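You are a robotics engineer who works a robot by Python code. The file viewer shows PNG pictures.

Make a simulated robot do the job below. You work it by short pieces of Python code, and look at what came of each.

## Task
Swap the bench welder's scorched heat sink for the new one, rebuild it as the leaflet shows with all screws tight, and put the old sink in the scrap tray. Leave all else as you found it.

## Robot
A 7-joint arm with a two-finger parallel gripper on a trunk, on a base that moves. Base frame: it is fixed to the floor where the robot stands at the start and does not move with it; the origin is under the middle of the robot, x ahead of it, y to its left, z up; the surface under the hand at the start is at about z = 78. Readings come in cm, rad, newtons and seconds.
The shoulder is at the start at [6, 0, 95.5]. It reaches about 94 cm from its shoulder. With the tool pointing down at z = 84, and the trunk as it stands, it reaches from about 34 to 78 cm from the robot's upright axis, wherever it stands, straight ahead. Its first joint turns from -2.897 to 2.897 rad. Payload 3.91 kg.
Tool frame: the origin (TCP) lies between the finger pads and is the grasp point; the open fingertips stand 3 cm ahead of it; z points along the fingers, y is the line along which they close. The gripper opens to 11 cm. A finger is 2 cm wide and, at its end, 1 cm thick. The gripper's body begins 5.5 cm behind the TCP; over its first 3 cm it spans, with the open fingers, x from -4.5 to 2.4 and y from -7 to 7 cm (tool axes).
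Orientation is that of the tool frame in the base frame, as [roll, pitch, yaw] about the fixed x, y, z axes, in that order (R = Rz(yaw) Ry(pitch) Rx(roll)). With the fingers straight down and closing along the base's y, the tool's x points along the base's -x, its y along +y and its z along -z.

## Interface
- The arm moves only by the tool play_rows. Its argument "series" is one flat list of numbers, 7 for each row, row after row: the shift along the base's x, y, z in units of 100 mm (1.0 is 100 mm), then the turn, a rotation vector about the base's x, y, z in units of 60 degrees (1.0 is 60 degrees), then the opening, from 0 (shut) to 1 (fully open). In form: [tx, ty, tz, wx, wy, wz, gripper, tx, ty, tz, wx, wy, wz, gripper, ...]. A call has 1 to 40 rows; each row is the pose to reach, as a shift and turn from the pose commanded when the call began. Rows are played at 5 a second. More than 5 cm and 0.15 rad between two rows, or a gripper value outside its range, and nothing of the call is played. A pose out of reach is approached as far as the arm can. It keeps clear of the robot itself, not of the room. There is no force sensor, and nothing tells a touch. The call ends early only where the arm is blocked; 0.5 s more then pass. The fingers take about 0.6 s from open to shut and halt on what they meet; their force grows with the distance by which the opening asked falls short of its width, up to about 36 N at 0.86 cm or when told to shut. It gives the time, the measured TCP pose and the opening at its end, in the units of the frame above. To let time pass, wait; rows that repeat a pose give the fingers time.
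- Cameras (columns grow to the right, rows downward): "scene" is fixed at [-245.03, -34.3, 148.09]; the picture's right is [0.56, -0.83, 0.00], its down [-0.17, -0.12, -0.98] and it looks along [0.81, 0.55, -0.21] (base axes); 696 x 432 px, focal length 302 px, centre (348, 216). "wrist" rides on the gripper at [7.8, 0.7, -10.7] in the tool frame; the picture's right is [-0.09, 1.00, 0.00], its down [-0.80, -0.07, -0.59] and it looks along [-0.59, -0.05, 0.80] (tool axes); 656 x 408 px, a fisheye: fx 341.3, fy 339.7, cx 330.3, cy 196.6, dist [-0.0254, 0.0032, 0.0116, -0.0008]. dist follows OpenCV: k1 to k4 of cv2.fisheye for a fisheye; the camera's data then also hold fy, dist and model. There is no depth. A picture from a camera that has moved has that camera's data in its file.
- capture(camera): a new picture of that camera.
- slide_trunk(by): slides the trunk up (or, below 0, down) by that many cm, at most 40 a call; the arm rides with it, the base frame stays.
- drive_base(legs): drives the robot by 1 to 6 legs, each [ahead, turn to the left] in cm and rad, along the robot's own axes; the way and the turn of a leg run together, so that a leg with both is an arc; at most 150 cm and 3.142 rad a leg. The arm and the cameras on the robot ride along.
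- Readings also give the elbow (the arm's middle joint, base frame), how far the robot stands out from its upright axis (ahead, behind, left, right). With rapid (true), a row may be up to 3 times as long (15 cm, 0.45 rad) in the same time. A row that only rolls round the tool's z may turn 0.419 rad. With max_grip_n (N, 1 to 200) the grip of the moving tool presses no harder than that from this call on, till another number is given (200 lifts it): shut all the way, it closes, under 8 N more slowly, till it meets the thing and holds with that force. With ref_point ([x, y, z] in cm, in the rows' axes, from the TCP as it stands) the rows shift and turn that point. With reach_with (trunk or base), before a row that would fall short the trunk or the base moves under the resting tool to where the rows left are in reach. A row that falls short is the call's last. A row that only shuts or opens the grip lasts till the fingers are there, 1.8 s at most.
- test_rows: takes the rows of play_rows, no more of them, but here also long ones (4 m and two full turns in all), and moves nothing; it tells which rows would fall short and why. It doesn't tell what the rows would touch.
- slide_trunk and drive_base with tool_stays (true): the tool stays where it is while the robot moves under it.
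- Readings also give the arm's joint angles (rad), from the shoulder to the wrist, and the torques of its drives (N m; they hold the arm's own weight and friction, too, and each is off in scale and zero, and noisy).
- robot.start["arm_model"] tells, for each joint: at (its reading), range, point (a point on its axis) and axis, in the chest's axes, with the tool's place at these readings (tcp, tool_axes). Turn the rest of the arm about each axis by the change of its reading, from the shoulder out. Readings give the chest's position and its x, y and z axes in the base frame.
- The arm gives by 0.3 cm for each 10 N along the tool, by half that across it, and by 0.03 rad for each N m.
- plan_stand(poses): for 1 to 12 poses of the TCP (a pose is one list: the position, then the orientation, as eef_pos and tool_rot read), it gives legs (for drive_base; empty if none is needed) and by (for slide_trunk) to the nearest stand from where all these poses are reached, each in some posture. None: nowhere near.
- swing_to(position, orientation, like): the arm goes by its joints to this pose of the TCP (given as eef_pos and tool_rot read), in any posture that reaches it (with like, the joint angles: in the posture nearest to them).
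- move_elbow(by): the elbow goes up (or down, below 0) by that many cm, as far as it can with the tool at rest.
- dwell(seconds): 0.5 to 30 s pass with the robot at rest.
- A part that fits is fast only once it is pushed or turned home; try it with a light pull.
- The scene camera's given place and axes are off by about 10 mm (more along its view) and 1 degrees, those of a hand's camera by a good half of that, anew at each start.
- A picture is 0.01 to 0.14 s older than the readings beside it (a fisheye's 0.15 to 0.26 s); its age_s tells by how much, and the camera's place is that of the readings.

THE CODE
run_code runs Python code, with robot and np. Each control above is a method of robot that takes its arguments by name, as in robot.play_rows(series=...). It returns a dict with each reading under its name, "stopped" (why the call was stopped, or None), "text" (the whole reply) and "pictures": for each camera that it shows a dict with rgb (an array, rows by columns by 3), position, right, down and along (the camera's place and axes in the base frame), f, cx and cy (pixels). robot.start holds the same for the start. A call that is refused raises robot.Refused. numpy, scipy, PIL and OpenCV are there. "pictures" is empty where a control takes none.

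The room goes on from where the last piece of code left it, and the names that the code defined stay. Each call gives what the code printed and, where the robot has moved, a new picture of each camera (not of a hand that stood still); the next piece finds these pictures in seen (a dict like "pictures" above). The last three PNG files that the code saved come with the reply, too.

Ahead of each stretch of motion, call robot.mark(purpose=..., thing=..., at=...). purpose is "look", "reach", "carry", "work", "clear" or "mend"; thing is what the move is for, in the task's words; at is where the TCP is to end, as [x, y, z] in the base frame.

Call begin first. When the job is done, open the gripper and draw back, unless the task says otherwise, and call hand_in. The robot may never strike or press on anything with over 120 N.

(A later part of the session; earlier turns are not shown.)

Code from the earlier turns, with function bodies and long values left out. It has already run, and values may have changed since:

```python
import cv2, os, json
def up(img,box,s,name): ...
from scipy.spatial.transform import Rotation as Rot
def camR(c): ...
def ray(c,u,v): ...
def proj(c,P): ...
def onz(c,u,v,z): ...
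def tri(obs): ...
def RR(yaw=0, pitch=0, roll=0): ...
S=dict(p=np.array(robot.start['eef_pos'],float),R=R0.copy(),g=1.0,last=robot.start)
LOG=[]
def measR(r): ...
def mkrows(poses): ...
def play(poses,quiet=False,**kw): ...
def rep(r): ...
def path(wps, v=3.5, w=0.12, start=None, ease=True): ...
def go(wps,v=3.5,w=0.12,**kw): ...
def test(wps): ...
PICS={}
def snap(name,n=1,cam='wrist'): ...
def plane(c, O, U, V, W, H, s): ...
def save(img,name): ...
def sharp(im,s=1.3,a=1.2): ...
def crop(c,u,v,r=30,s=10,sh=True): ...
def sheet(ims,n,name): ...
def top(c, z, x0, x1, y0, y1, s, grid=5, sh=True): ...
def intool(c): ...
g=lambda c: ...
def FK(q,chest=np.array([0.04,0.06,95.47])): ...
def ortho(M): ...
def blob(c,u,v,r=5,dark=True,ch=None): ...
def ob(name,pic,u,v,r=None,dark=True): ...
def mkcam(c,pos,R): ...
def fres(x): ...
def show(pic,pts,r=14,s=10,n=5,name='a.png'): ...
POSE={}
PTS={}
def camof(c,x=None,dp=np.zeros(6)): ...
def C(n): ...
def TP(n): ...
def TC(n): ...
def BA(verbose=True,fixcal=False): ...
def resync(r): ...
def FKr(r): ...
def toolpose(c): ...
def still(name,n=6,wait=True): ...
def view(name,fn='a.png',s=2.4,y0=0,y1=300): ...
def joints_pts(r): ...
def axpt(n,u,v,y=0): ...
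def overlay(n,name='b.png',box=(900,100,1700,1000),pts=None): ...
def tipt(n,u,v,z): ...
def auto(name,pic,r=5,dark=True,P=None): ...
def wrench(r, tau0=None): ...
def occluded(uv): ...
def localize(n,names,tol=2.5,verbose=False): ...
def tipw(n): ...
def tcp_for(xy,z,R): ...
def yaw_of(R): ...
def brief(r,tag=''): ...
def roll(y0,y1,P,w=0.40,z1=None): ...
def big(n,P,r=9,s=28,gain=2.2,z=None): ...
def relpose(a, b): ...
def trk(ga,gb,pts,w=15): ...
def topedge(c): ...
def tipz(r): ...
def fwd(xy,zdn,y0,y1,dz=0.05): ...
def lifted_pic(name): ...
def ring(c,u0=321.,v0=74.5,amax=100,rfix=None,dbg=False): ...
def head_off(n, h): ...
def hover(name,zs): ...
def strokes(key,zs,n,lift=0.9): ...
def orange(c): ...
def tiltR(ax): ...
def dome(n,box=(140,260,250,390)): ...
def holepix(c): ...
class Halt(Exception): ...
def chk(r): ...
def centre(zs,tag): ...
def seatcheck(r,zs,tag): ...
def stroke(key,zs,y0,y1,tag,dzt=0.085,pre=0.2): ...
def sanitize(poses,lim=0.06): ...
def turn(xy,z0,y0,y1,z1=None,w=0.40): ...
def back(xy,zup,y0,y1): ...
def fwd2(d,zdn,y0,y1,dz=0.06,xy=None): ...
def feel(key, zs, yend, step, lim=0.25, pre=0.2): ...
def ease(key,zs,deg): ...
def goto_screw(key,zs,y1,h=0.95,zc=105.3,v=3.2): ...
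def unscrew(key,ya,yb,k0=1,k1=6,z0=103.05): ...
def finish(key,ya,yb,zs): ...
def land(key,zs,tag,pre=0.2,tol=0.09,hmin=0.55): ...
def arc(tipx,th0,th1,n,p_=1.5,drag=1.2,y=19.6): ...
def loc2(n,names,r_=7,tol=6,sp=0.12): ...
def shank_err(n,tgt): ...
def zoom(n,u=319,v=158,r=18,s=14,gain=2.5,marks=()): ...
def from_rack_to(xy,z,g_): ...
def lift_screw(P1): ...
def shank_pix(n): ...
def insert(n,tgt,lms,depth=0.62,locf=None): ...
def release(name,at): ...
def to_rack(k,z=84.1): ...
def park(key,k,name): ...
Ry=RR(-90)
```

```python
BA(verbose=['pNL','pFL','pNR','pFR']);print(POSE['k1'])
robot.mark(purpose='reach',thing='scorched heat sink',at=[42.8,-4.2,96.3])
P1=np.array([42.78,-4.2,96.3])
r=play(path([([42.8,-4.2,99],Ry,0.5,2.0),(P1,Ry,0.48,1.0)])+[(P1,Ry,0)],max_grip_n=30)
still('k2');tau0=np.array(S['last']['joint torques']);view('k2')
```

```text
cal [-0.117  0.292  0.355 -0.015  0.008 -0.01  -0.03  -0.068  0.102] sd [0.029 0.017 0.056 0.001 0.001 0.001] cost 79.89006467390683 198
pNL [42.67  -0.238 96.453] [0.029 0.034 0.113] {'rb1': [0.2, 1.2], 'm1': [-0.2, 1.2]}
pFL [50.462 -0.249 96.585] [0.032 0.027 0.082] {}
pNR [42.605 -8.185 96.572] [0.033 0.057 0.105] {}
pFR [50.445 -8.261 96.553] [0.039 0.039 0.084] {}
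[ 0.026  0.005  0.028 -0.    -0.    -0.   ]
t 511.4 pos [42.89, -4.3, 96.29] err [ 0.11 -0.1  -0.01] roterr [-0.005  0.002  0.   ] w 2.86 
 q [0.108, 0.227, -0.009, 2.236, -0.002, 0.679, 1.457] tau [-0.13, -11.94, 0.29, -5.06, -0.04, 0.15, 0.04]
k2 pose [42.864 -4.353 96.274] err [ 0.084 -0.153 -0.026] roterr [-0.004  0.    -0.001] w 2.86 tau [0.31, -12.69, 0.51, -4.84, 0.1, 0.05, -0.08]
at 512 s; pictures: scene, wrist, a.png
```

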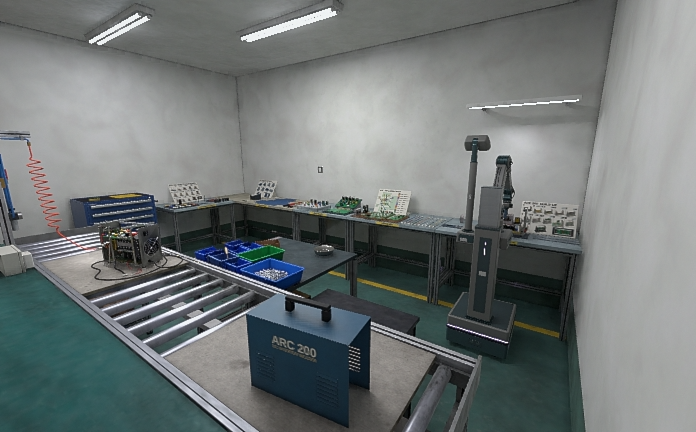

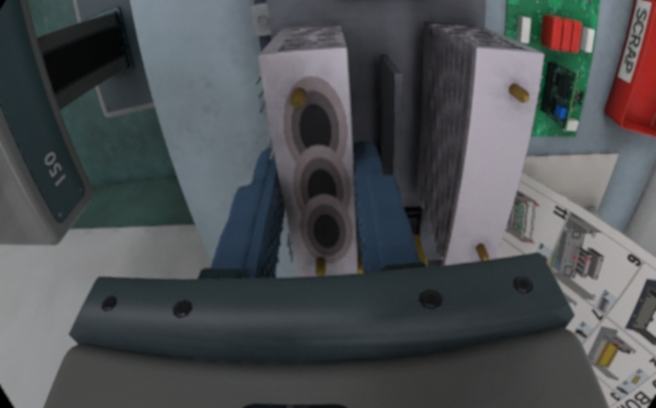

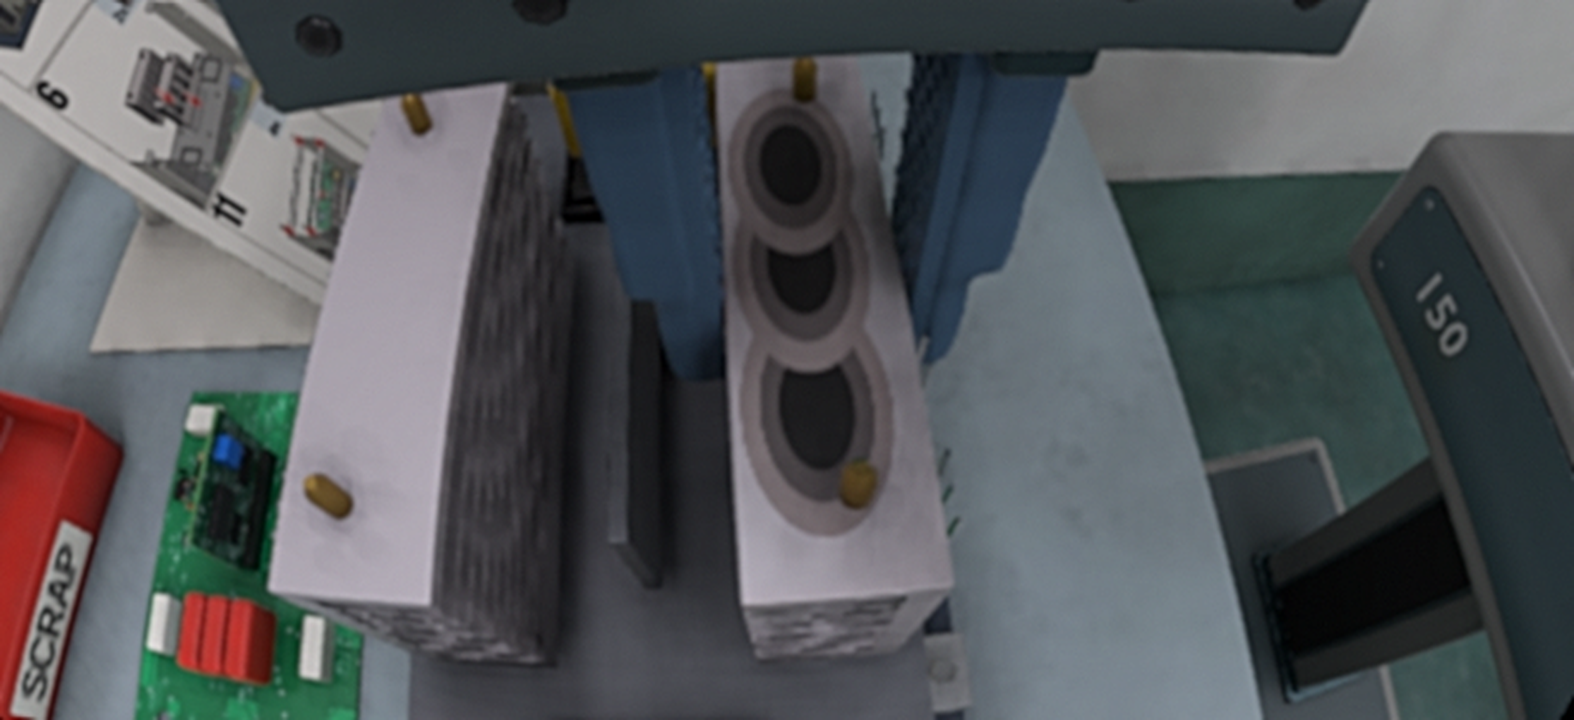

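```python
robot.mark(purpose='carry',thing='scorched heat sink',at=[58,44,85.6])
r=go([(P1+[0.05,0,0.5],None,0,0.17)]);print(wrench(r,tau0))
if abs(r['eef_pos'][2]-S['p'][2])<0.35:
    r=go([(P1+[0.05,0,1.6],None,0,0.3),([42.9,-4.2,104.5],None,0,1.8),([45,-4,107.5],None,0,2),([49.5,-3,109],None,0,2.3)]);print(wrench(r,tau0))
still('k3');view('k3')
```

```text
t 512.8 pos [42.93, -4.2, 96.66] err [ 0.1   0.   -0.14] roterr [-0.005  0.002  0.   ] w 2.86 
 q [0.106, 0.218, -0.009, 2.232, -0.002, 0.693, 1.457] tau [-0.08, -13.76, 0.28, -6.05, 0.02, 0.08, 0.0]
[ 1.518  0.212  3.454 -0.266  0.365 -0.082]
t 515.9 pos [49.51, -3.08, 109.06] err [ 0.01 -0.08  0.06] roterr [-0.005  0.002  0.   ] w 2.85 
 q [0.072, 0.187, 0.002, 1.859, -0.003, 1.098, 1.503] tau [-0.12, -14.26, 0.34, -7.69, 0.07, -0.06, -0.03]
[ 5.269 -0.03   6.283 -0.061  0.97  -0.053]
k3 pose [ 49.437  -3.121 109.003] err [-0.063 -0.121  0.003] roterr [-0.003  0.002 -0.001] w 2.85 tau [0.0, -15.02, 0.39, -7.57, -0.02, 0.05, -0.01]
at 516 s; pictures: scene, wrist, a.png
```

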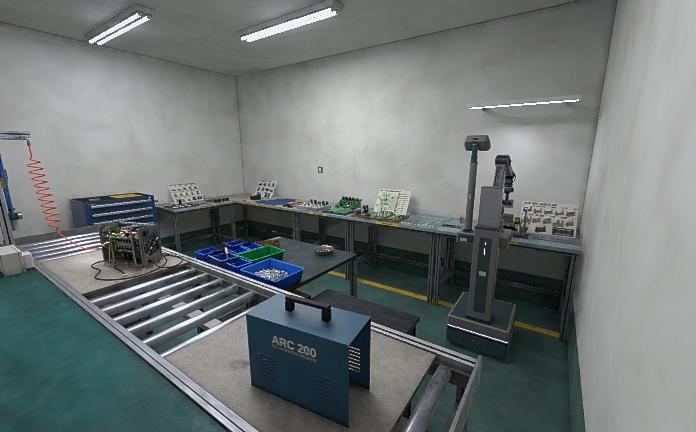

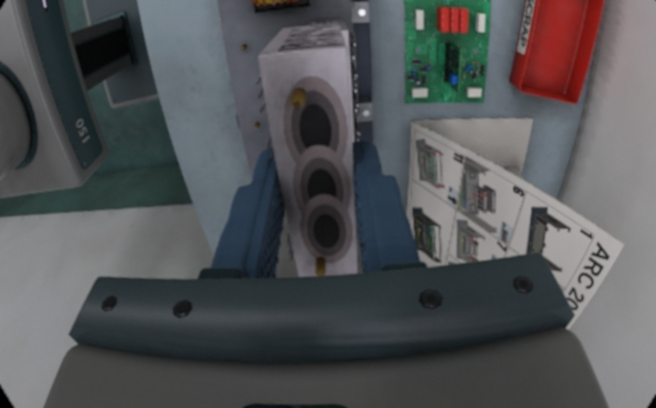

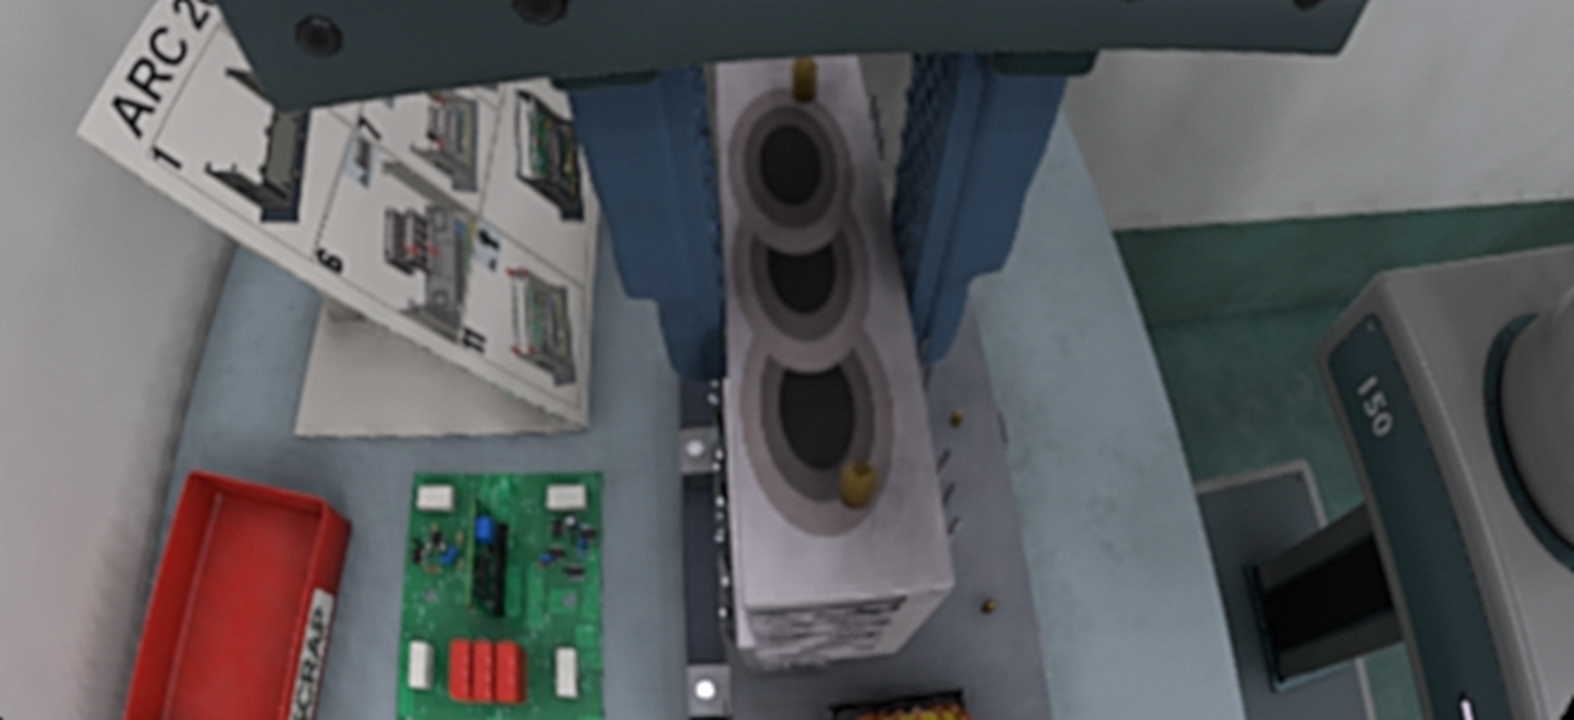

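```python
b0=np.array(S['last']['robot x, y, heading'])
r=robot.drive_base(legs=[[7.0,0.0]]);print(r['text']);S['last']=r
b1=np.array(r['robot x, y, heading']);Rz=Rot.from_euler('z',b1[2]-b0[2]).as_matrix()
S['p']=Rz@(S['p']-np.r_[b0[:2],0])+np.r_[b1[:2],0];S['R']=Rz@S['R']
still('k4');view('k4')
```

```text
clock: 517.6
eef_pos: [56.45, -3.18, 108.94]
tool_rot: [-3.14, 0.005, 1.571]
gripper_width: 2.85
joint angles: [0.072, 0.185, 0.002, 1.861, -0.003, 1.098, 1.503]
joint torques: [0.03, -14.68, 0.39, -8.02, 0.01, 0.15, 0.03]
elbow: [23.67, -1.25, 141.93]
trunk travel left (down, up): [-50.0, 11.0]
robot x, y, heading: [7.01, -0.07, 0.003]
stands out: [55.1, 25.0, 25.8, 25.8]
chest position: [6.85, 0.03, 105.55]
chest axes: [[1.0, 0.0001, -0.0005], [-0.0001, 1.0, 0.0], [0.0005, 0.0, 1.0]]
k4 pose [ 56.279  -3.168 108.983] err [-0.374 -0.088 -0.017] roterr [-0.003  0.002 -0.001] w 2.85 tau [0.09, -14.92, 0.27, -7.61, 0.02, 0.04, 0.03]
at 518 s; pictures: scene, wrist, a.png
```

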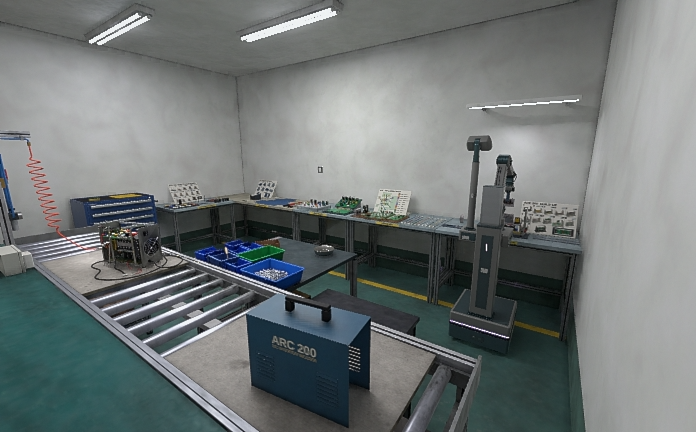

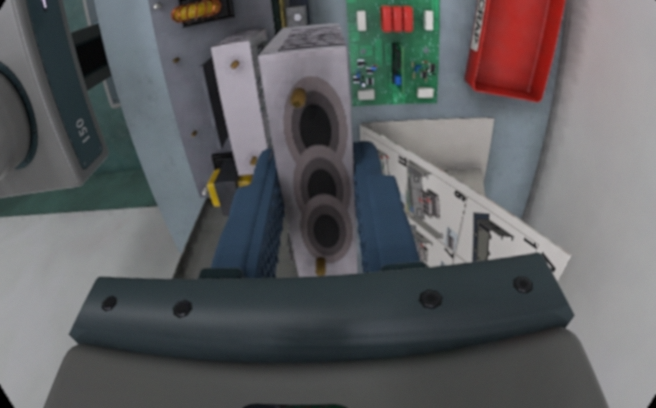

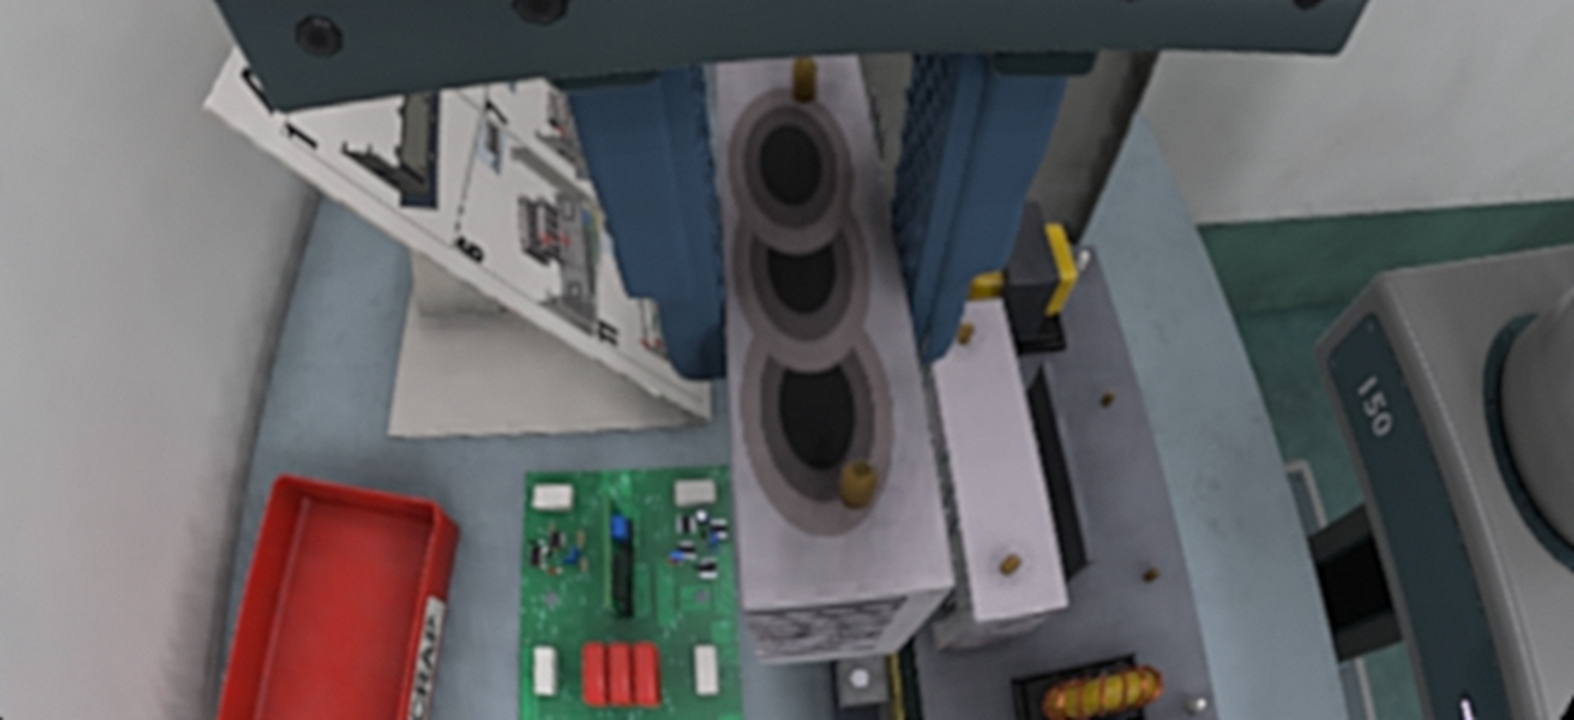

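```python
c=snap('now',6);view('now','a.png',2.2,0,408)
c=snap('sc_now',4,'scene');save(cv2.resize(c['rgb'],None,fx=2,fy=2,interpolation=cv2.INTER_CUBIC),'b.png')
view('k3','c.png',2.2,0,408)
```

```text
at 518 s; pictures: a.png, b.png, c.png
```

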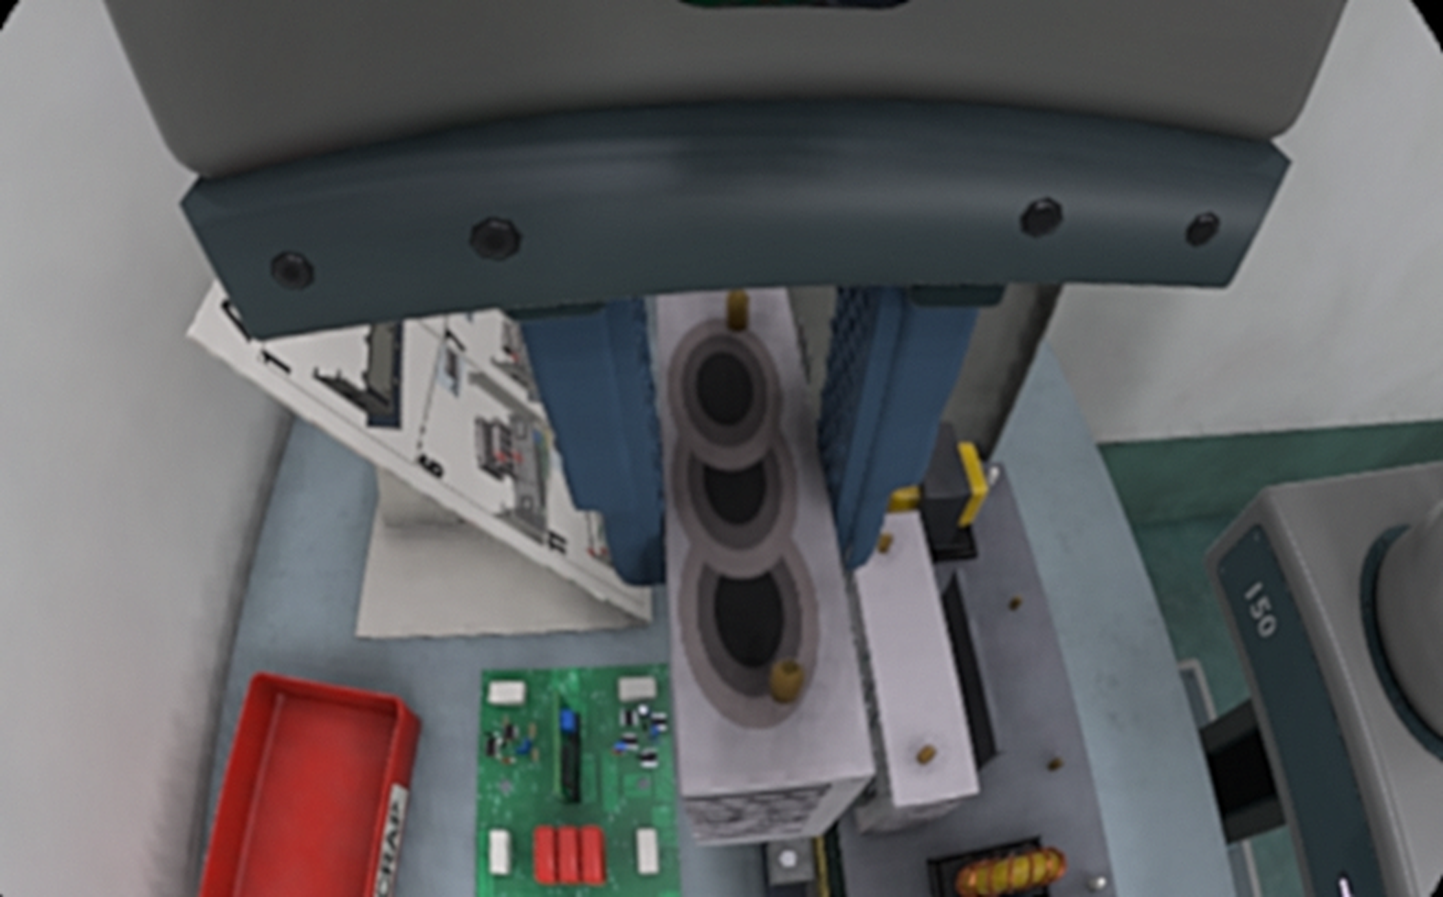

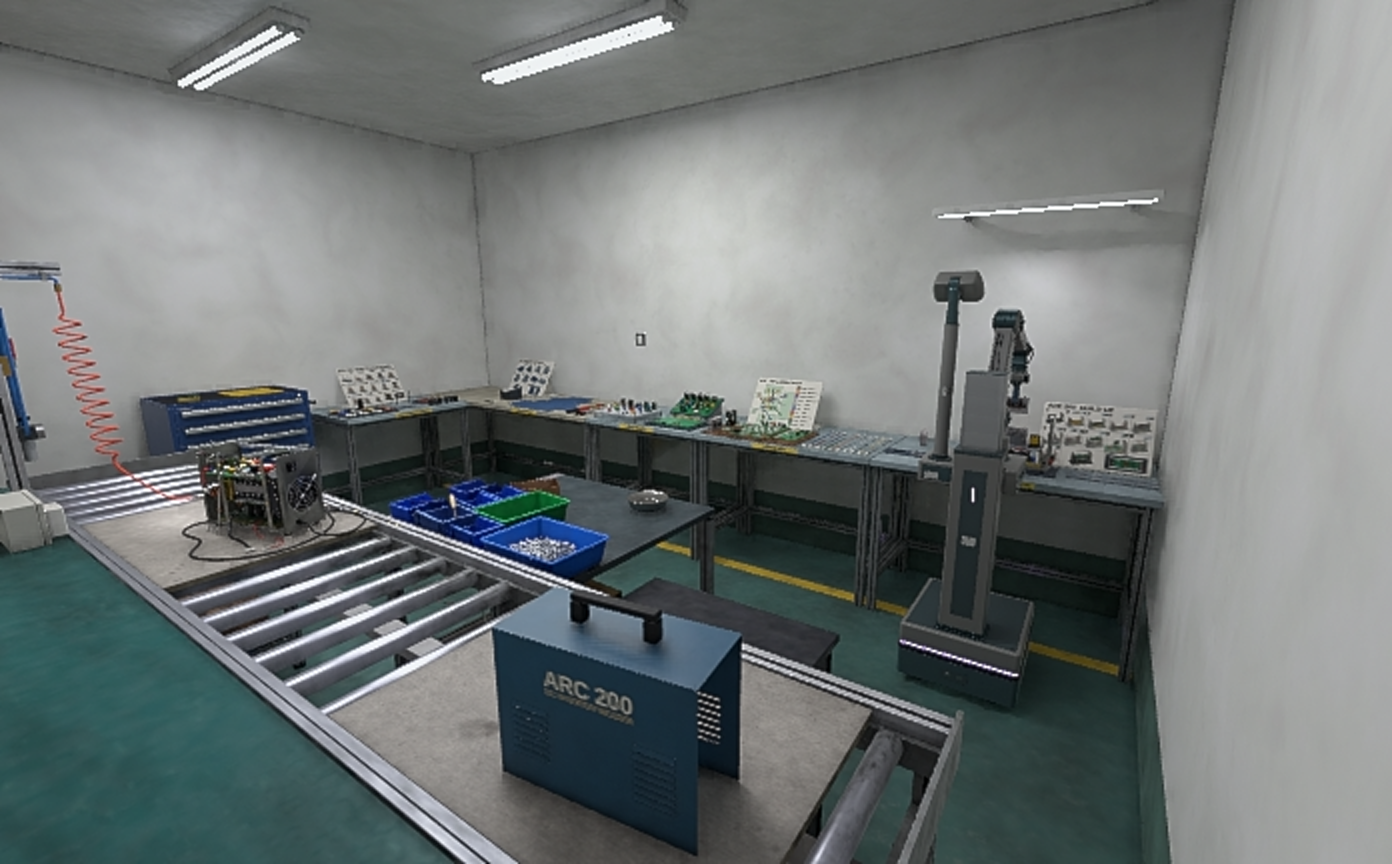

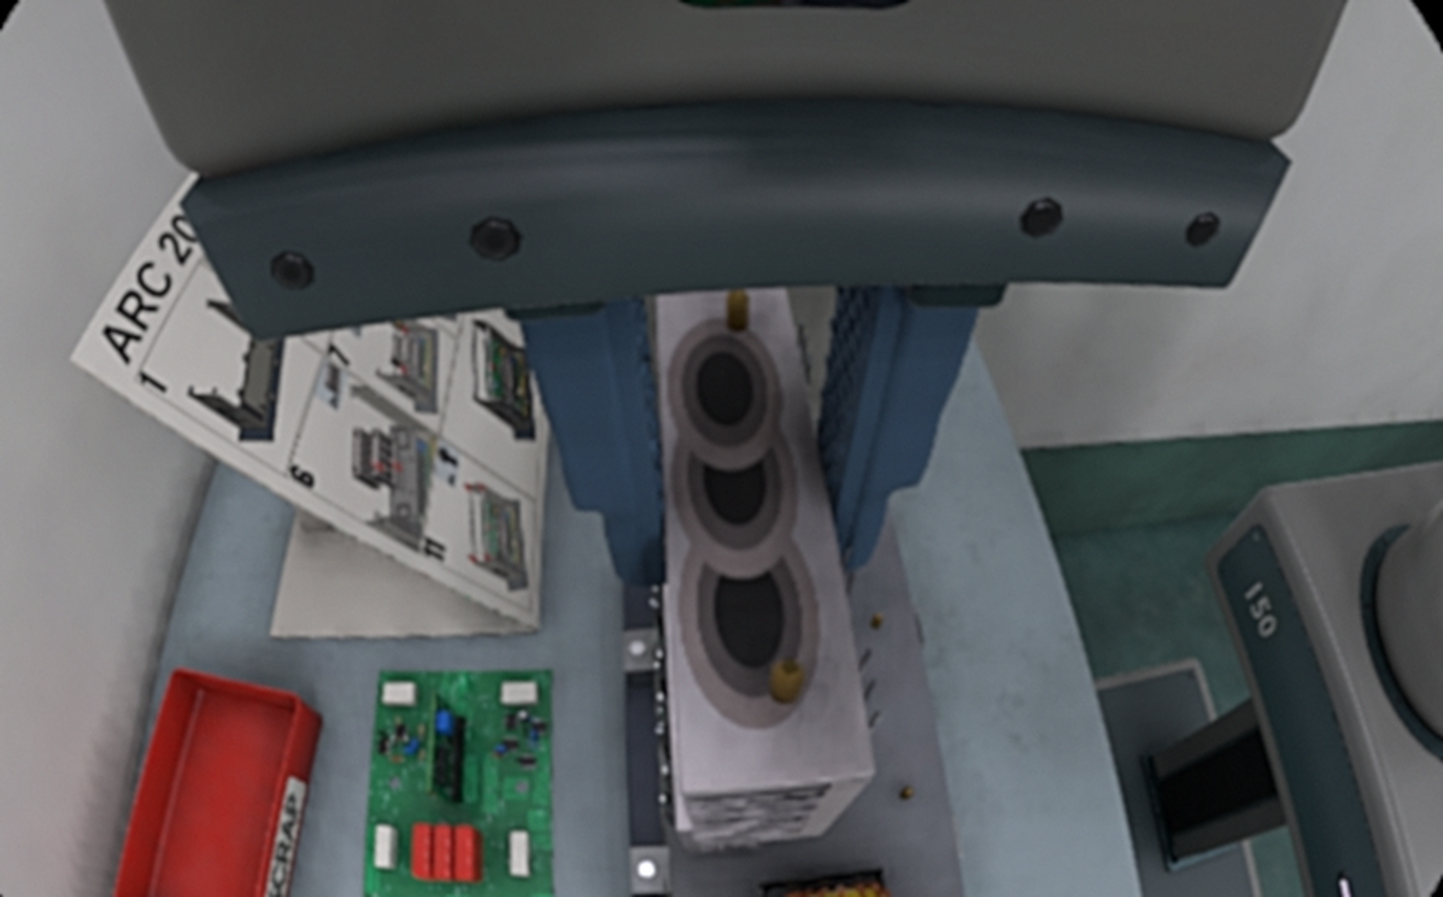

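```python
for n in ['k2','k3','k4','now']:
    print(n,TP(n)[0],[(k,np.round(proj(C(n),PTS[k]),1).tolist()) for k in ['pFL','pFR','boltC','boltD']])
ims=[]
for n in ['k4']:
    for k in ['pFL','pFR']:
        uv=proj(C(n),PTS[k]);ims.append(zoom(n,uv[0],uv[1],14,14,1.3,[PTS[k]]))
for n,u,v in [('k4',176,60),('k4',194,133),('k3',243,47),('k3',257,124)]:
    ims.append(zoom(n,u,v,14,14,1.6))
sheet(ims,3,'a.png')
view('k1','b.png',2.2,0,408);view('k2','c.png',2.2,0,408)
```

```text
k2 [42.864 -4.353 96.274] [('pFL', [526.6, 97.1]), ('pFR', [486.4, 259.1]), ('boltC', [446.9, -136.8]), ('boltD', [253.8, -132.3])]
k3 [ 49.437  -3.121 109.003] [('pFL', [332.7, 54.0]), ('pFR', [340.5, 156.4]), ('boltC', [351.4, -94.1]), ('boltD', [219.9, -77.4])]
k4 [ 56.279  -3.168 108.983] [('pFL', [233.2, 65.2]), ('pFR', [253.3, 163.3]), ('boltC', [288.6, -89.4]), ('boltD', [165.6, -62.7])]
now [ 56.32   -3.217 108.946] [('pFL', [232.3, 64.7]), ('pFR', [252.5, 163.0]), ('boltC', [288.0, -89.8]), ('boltD', [165.0, -63.1])]
at 518 s; pictures: a.png, b.png, c.png
```

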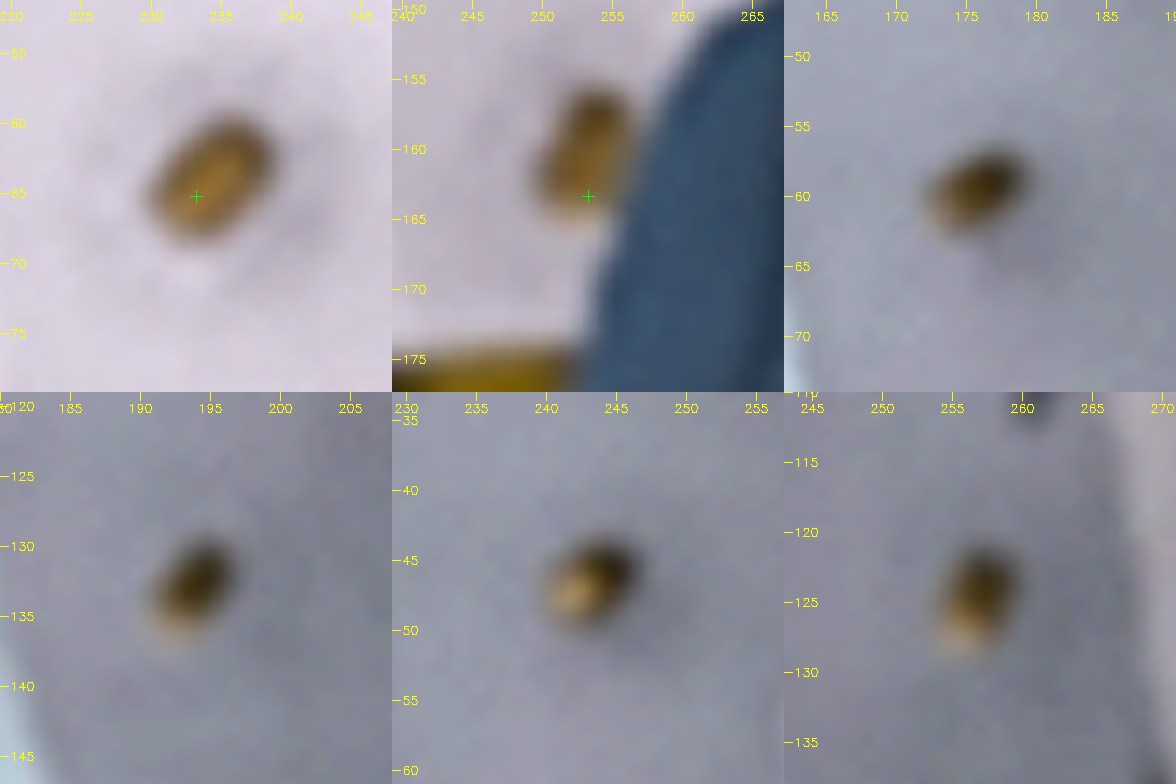

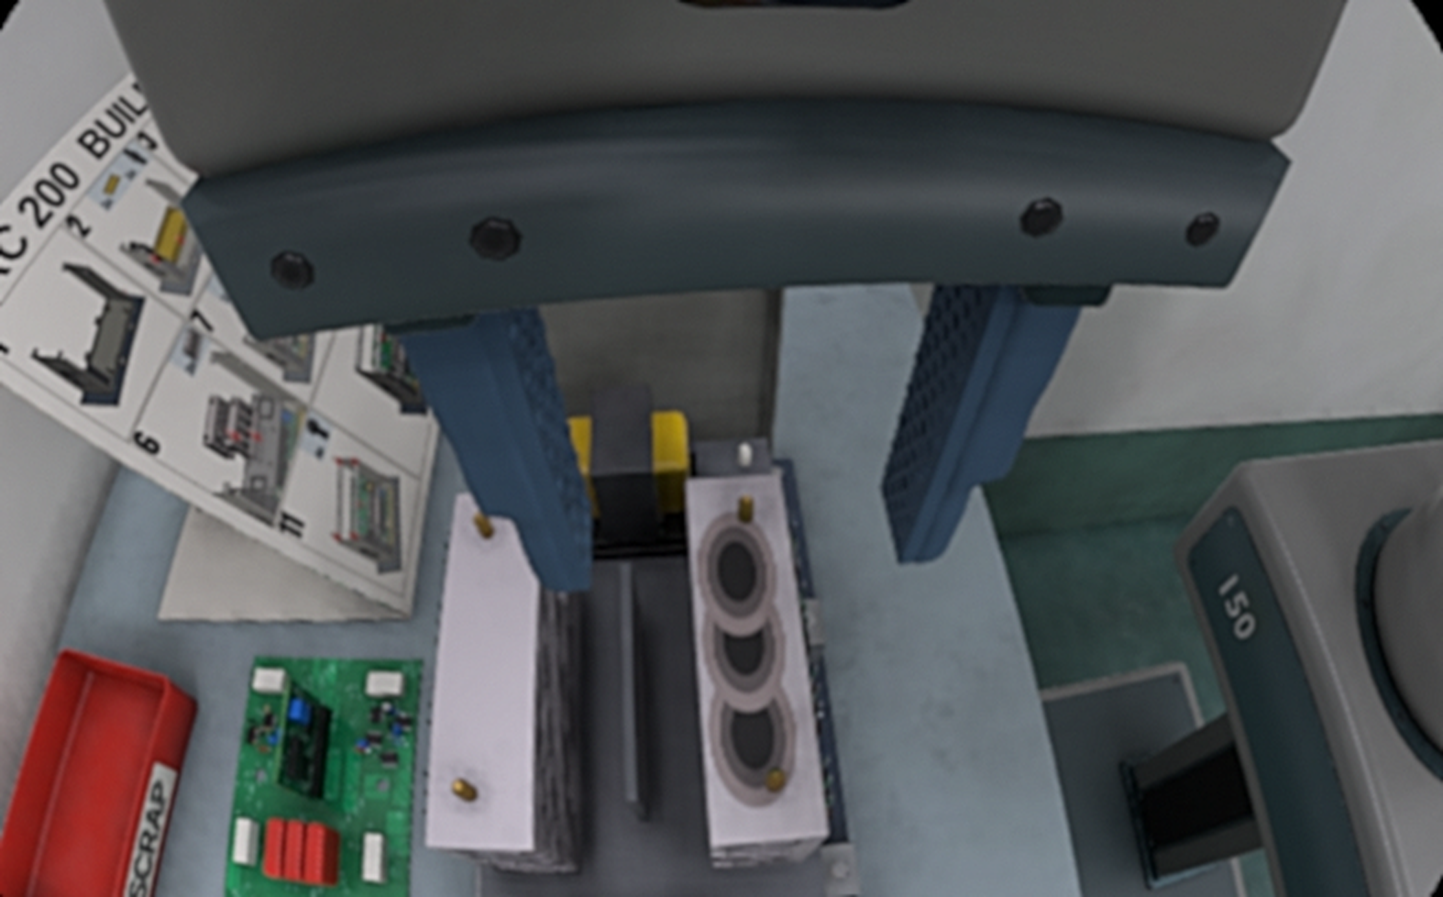

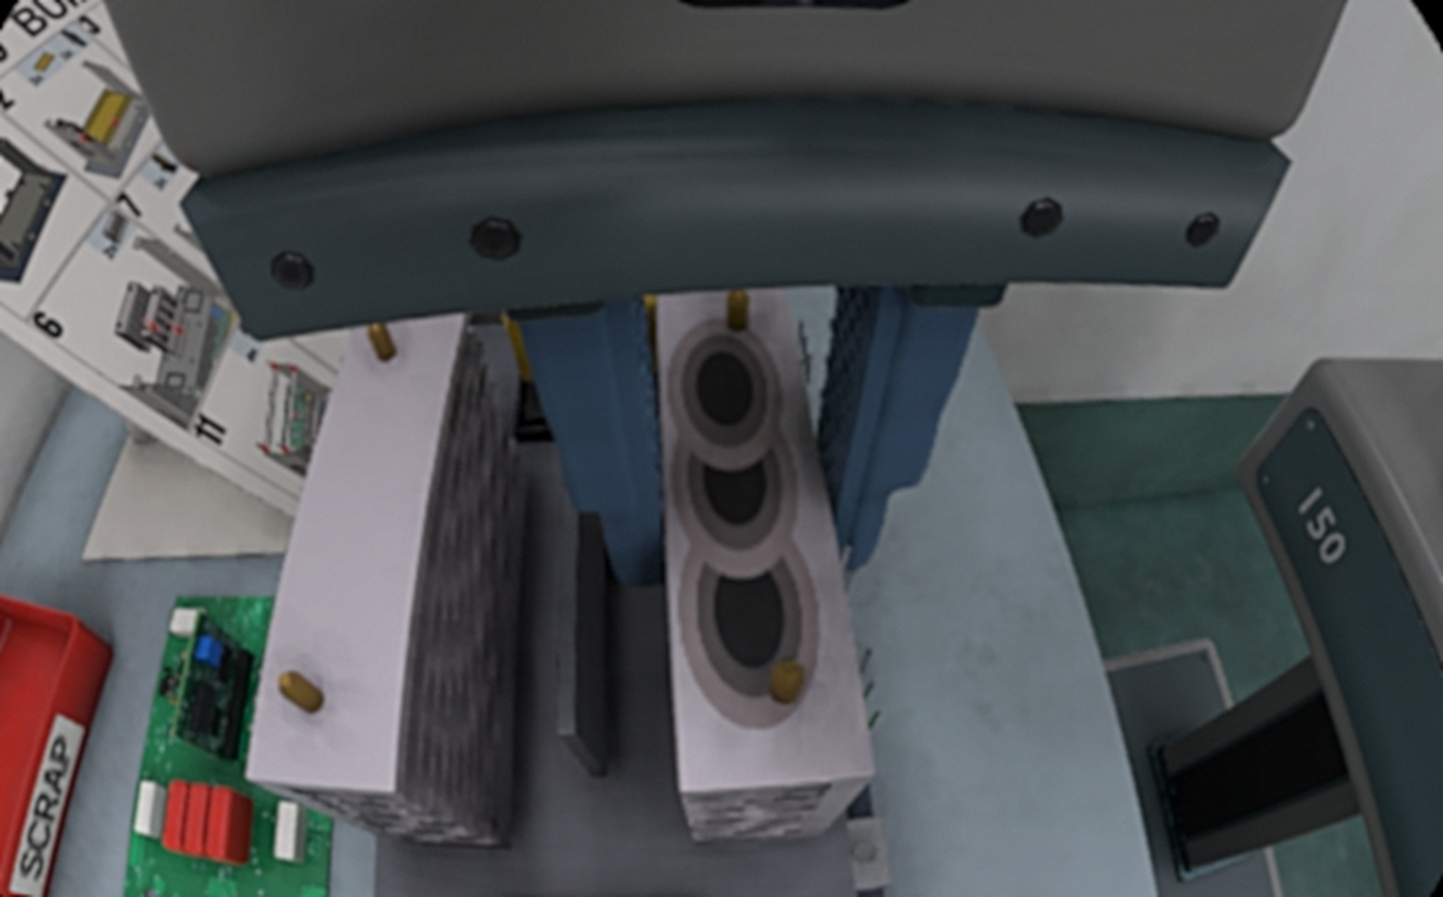

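```python
print(tri([(C('k4'),174.6,60.7),(C('k3'),242.0,47.6)]),tri([(C('k4'),192.6,134.6),(C('k3'),256.0,126.2)]))
for n in PICS:
    try:
        c=C(n)
        if c.get('model')!='fisheye': continue
        uv=proj(c,np.array([[75,28,78],[72.5,38.3,85],[58,44,78]]))
        ok=[(5<u<650 and 5<v<255) for u,v in uv]
        if ok[0] and ok[1]: print(n,np.round(TP(n)[0],1),np.round(uv).tolist())
    except Exception as e: pass
```

```text
(array([42.467, -0.302, 89.01 ]), [array([-0. , -0.2]), array([0. , 0.2])]) (array([42.527, -8.205, 89.335]), [array([-0. , -0.3]), array([0. , 0.3])])
ov1 [ 51.8  17.9 116.1] [[394.0, 148.0], [467.0, 156.0], [495.0, 54.0]]
w0 [ 40.2  -9.1 112.1] [[525.0, 224.0], [584.0, 232.0], [608.0, 149.0]]
sd1 [63.2 20.  86.9] [[424.0, 133.0], [565.0, 196.0], [695.0, 11.0]]
sd3 [64.  21.1 91.9] [[404.0, 79.0], [545.0, 134.0], [652.0, -51.0]]
sd4 [60.  25.  98.9] [[360.0, 195.0], [470.0, 209.0], [511.0, 46.0]]
sd5 [61.9 26.5 95.1] [[348.0, 202.0], [472.0, 220.0], [519.0, 34.0]]
sd6 [61.9 26.5 95.1] [[348.0, 202.0], [472.0, 220.0], [519.0, 34.0]]
u [ 52.2  11.  121.2] [[228.0, 158.0], [255.0, 221.0], [339.0, 205.0]]
m2 [ 51.5   6.5 122.7] [[234.0, 124.0], [267.0, 180.0], [344.0, 154.0]]
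m3 [ 51.8   6.9 120.2] [[225.0, 122.0], [255.0, 183.0], [335.0, 160.0]]
m4 [ 52.1  11.  120.7] [[231.0, 162.0], [257.0, 225.0], [342.0, 208.0]]
m5 [ 52.1  11.  122.8] [[232.0, 155.0], [258.0, 216.0], [340.0, 200.0]]
m6 [ 52.2  10.8 120.7] [[210.0, 146.0], [228.0, 213.0], [313.0, 207.0]]
m7 [ 52.1  10.9 122.4] [[220.0, 148.0], [241.0, 212.0], [324.0, 202.0]]
fl9 [ 52.1  10.9 121.6] [[227.0, 157.0], [253.0, 220.0], [337.0, 205.0]]
fl10 [ 52.1  10.8 120.7] [[301.0, 185.0], [350.0, 232.0], [423.0, 183.0]]
ld1 [66.7 19.8 83.6] [[445.0, 151.0], [604.0, 228.0], [768.0, 19.0]]
p1 [ 52.1  11.  107.6] [[448.0, 197.0], [529.0, 207.0], [558.0, 94.0]]
p2 [ 52.2  10.9 108.1] [[448.0, 195.0], [529.0, 204.0], [557.0, 92.0]]
pNR [ 41.1 -18.3 107.6] [[571.0, 232.0], [627.0, 240.0], [650.0, 158.0]]
pFR [ 52.  -18.3 107.7] [[589.0, 187.0], [649.0, 194.0], [667.0, 107.0]]
at 518 s; pictures: none, as the robot has not moved
```

```python
o=top(C('ov1'),78,40,92,5,62,18);save(o,'a.png')
view('sd4','b.png',2.2,0,408)
view('ld1','c.png',2.2,0,408)
```

```text
at 518 s; pictures: a.png, b.png, c.png
```

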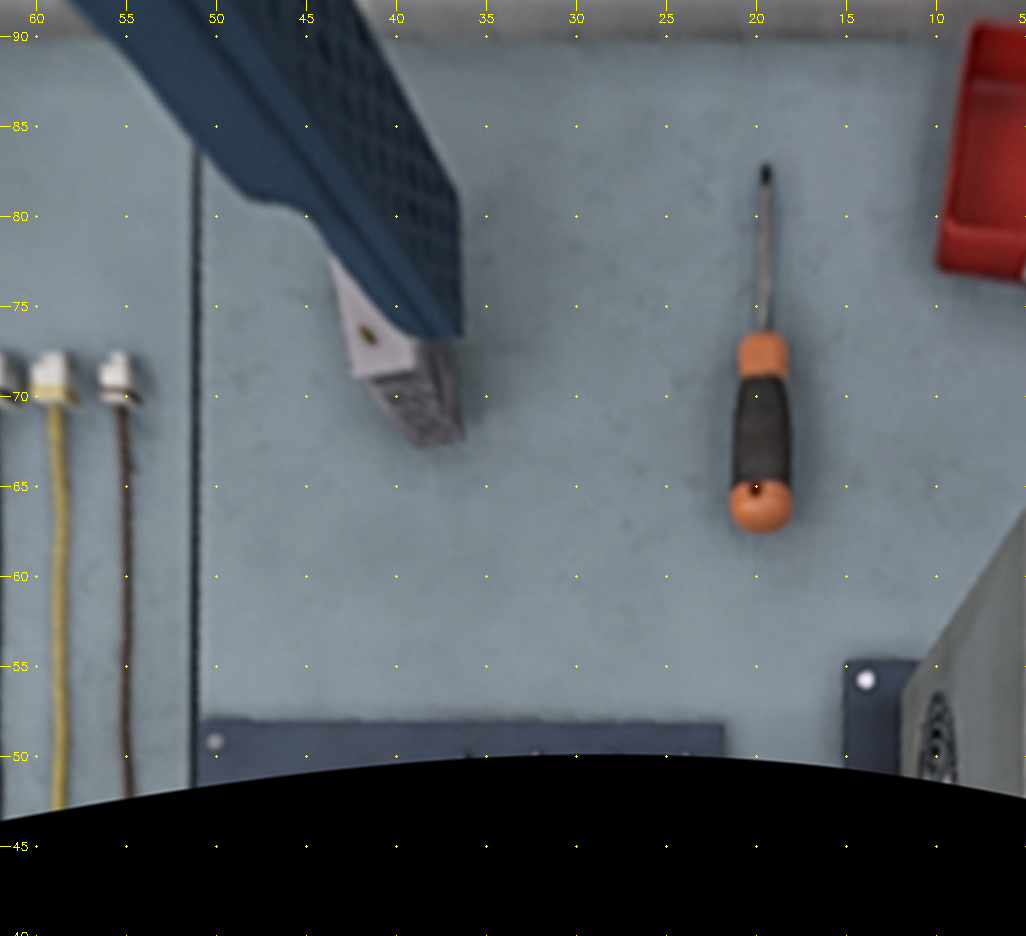

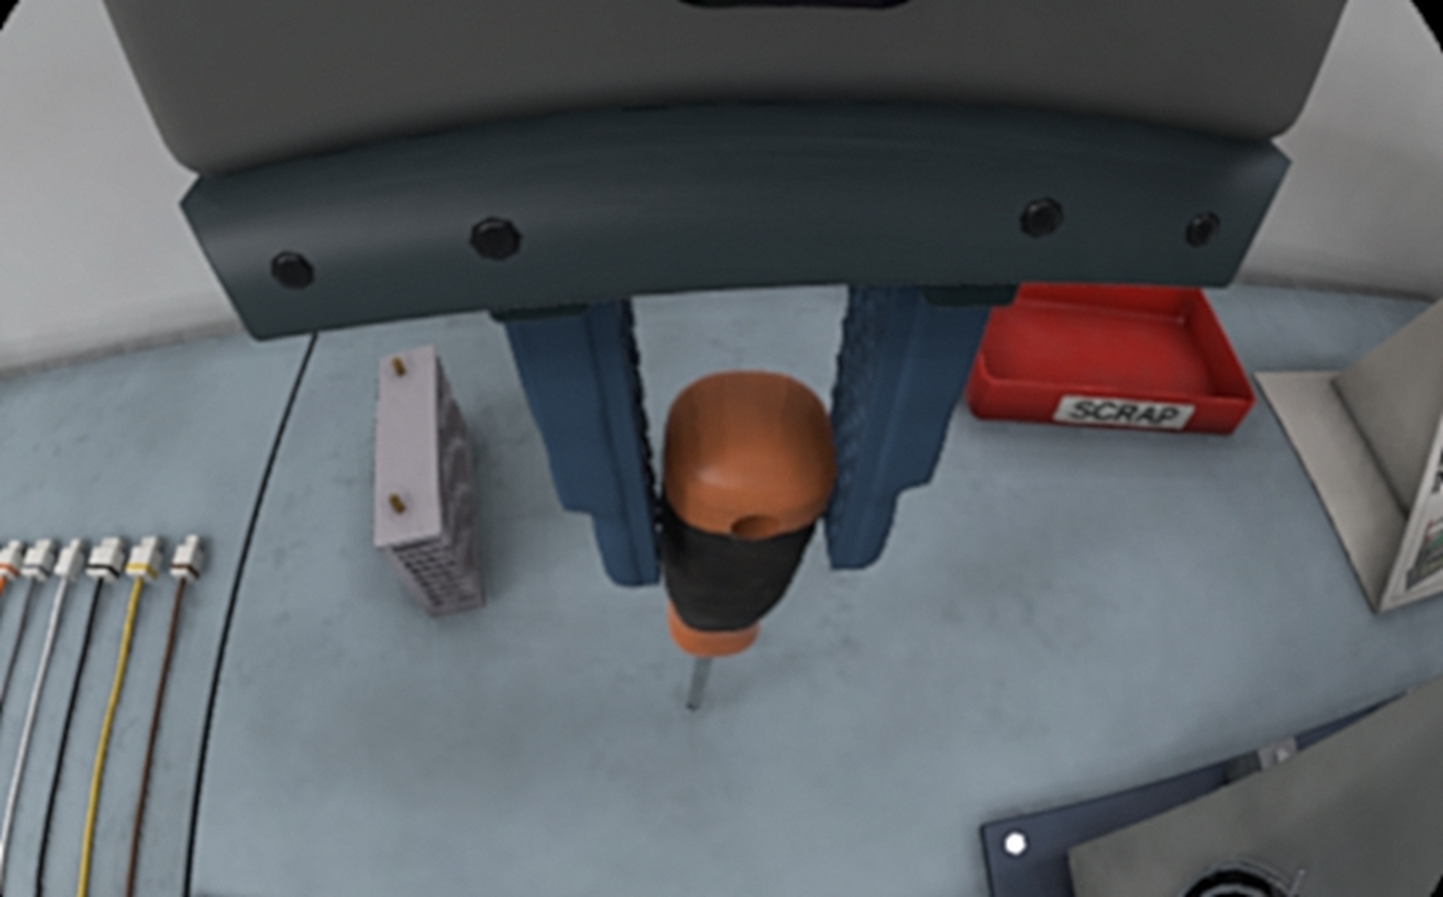

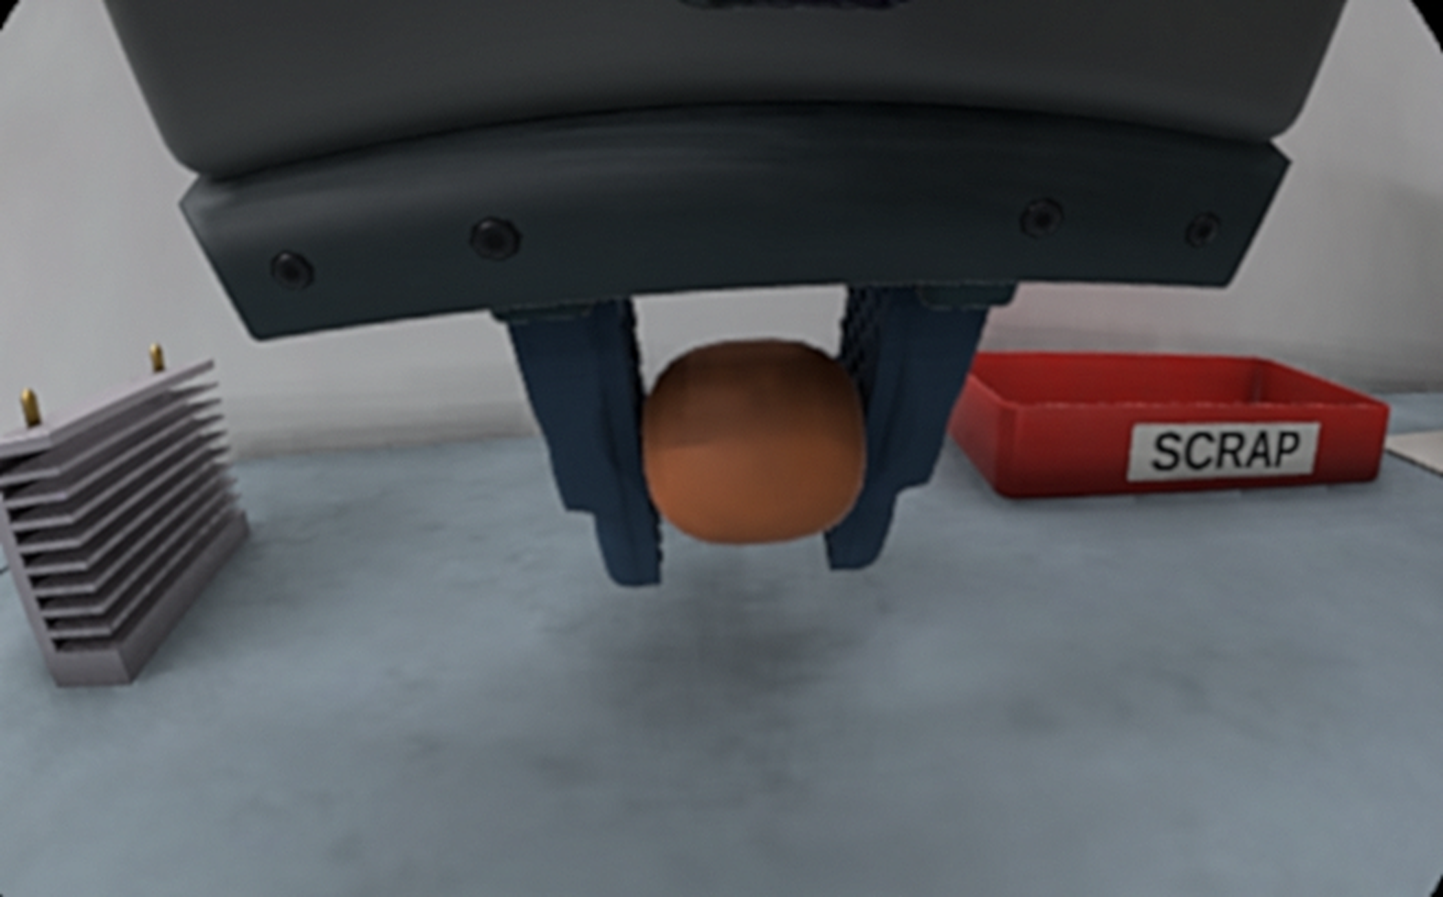

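```python
for n in ['k1','k2','k3','k4']:
    c=PICS[n];print(n,c['cmd'][0],c['pose'][0]-c['cmd'][0],Rot.from_matrix(c['pose'][1]@c['cmd'][1].T).as_rotvec(),c['q'])
for l in LOG[-6:]: print(l['clock'],l['eef_pos'],l['chest position'],l['robot x, y, heading'],l['chest axes'][0])
test([((74,29,91),RR(10.6),0),((74,29,85.6),RR(10.6),0),((74,29,91),RR(10.6),0.48),((72.5,38.3,91),RR(10.6),.48),((72.5,38.3,85.6),RR(10.6),.48),((72.5,38.3,95),RR(10.6),0),((60,15,113),RR(50),0),((42.86,-4.3,112),RR(90),0),((42.86,-4.3,96.3),RR(90),0)])
```

```text
k1 [ 43.2  -4.2 104. ] [ 0.025 -0.018  0.086] [-0.006  0.004 -0.001] [0.108, 0.098, -0.002, 2.128, -0.007, 0.92, 1.466]
k2 [42.78 -4.2  96.3 ] [ 0.084 -0.153 -0.026] [-0.004  0.    -0.001] [0.108, 0.227, -0.009, 2.236, -0.002, 0.679, 1.457]
k3 [ 49.5  -3.  109. ] [-0.063 -0.121  0.003] [-0.003  0.002 -0.001] [0.072, 0.185, 0.002, 1.861, -0.003, 1.098, 1.503]
k4 [ 56.653  -3.08  109.   ] [-0.374 -0.088 -0.017] [-0.003  0.002 -0.001] [0.072, 0.185, 0.002, 1.861, -0.003, 1.098, 1.503]
503.3 [65.04, 0.08, 81.61] [-0.17, 0.13, 105.42] [-0.14, 0.06, 0.002] [1.0, 0.0, 0.0005]
504.6 [65.06, 0.09, 85.01] [0.1, 0.06, 105.25] [-0.14, 0.06, 0.002] [1.0, 0.0, -0.0003]
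508.5 [43.21, -4.2, 104.04] [0.07, 0.1, 105.48] [-0.14, 0.06, 0.002] [1.0, 0.0, -0.0002]
511.4 [42.89, -4.3, 96.29] [0.05, 0.09, 105.48] [-0.14, 0.06, 0.002] [1.0, 0.0, 0.0]
512.8 [42.93, -4.2, 96.66] [0.06, 0.1, 105.48] [-0.14, 0.06, 0.002] [1.0, 0.0, -0.0001]
515.9 [49.51, -3.08, 109.06] [0.04, 0.09, 105.48] [-0.14, 0.06, 0.002] [1.0, 0.0, 0.0001]
every row is in reach
at 518 s; pictures: scene, wrist
```

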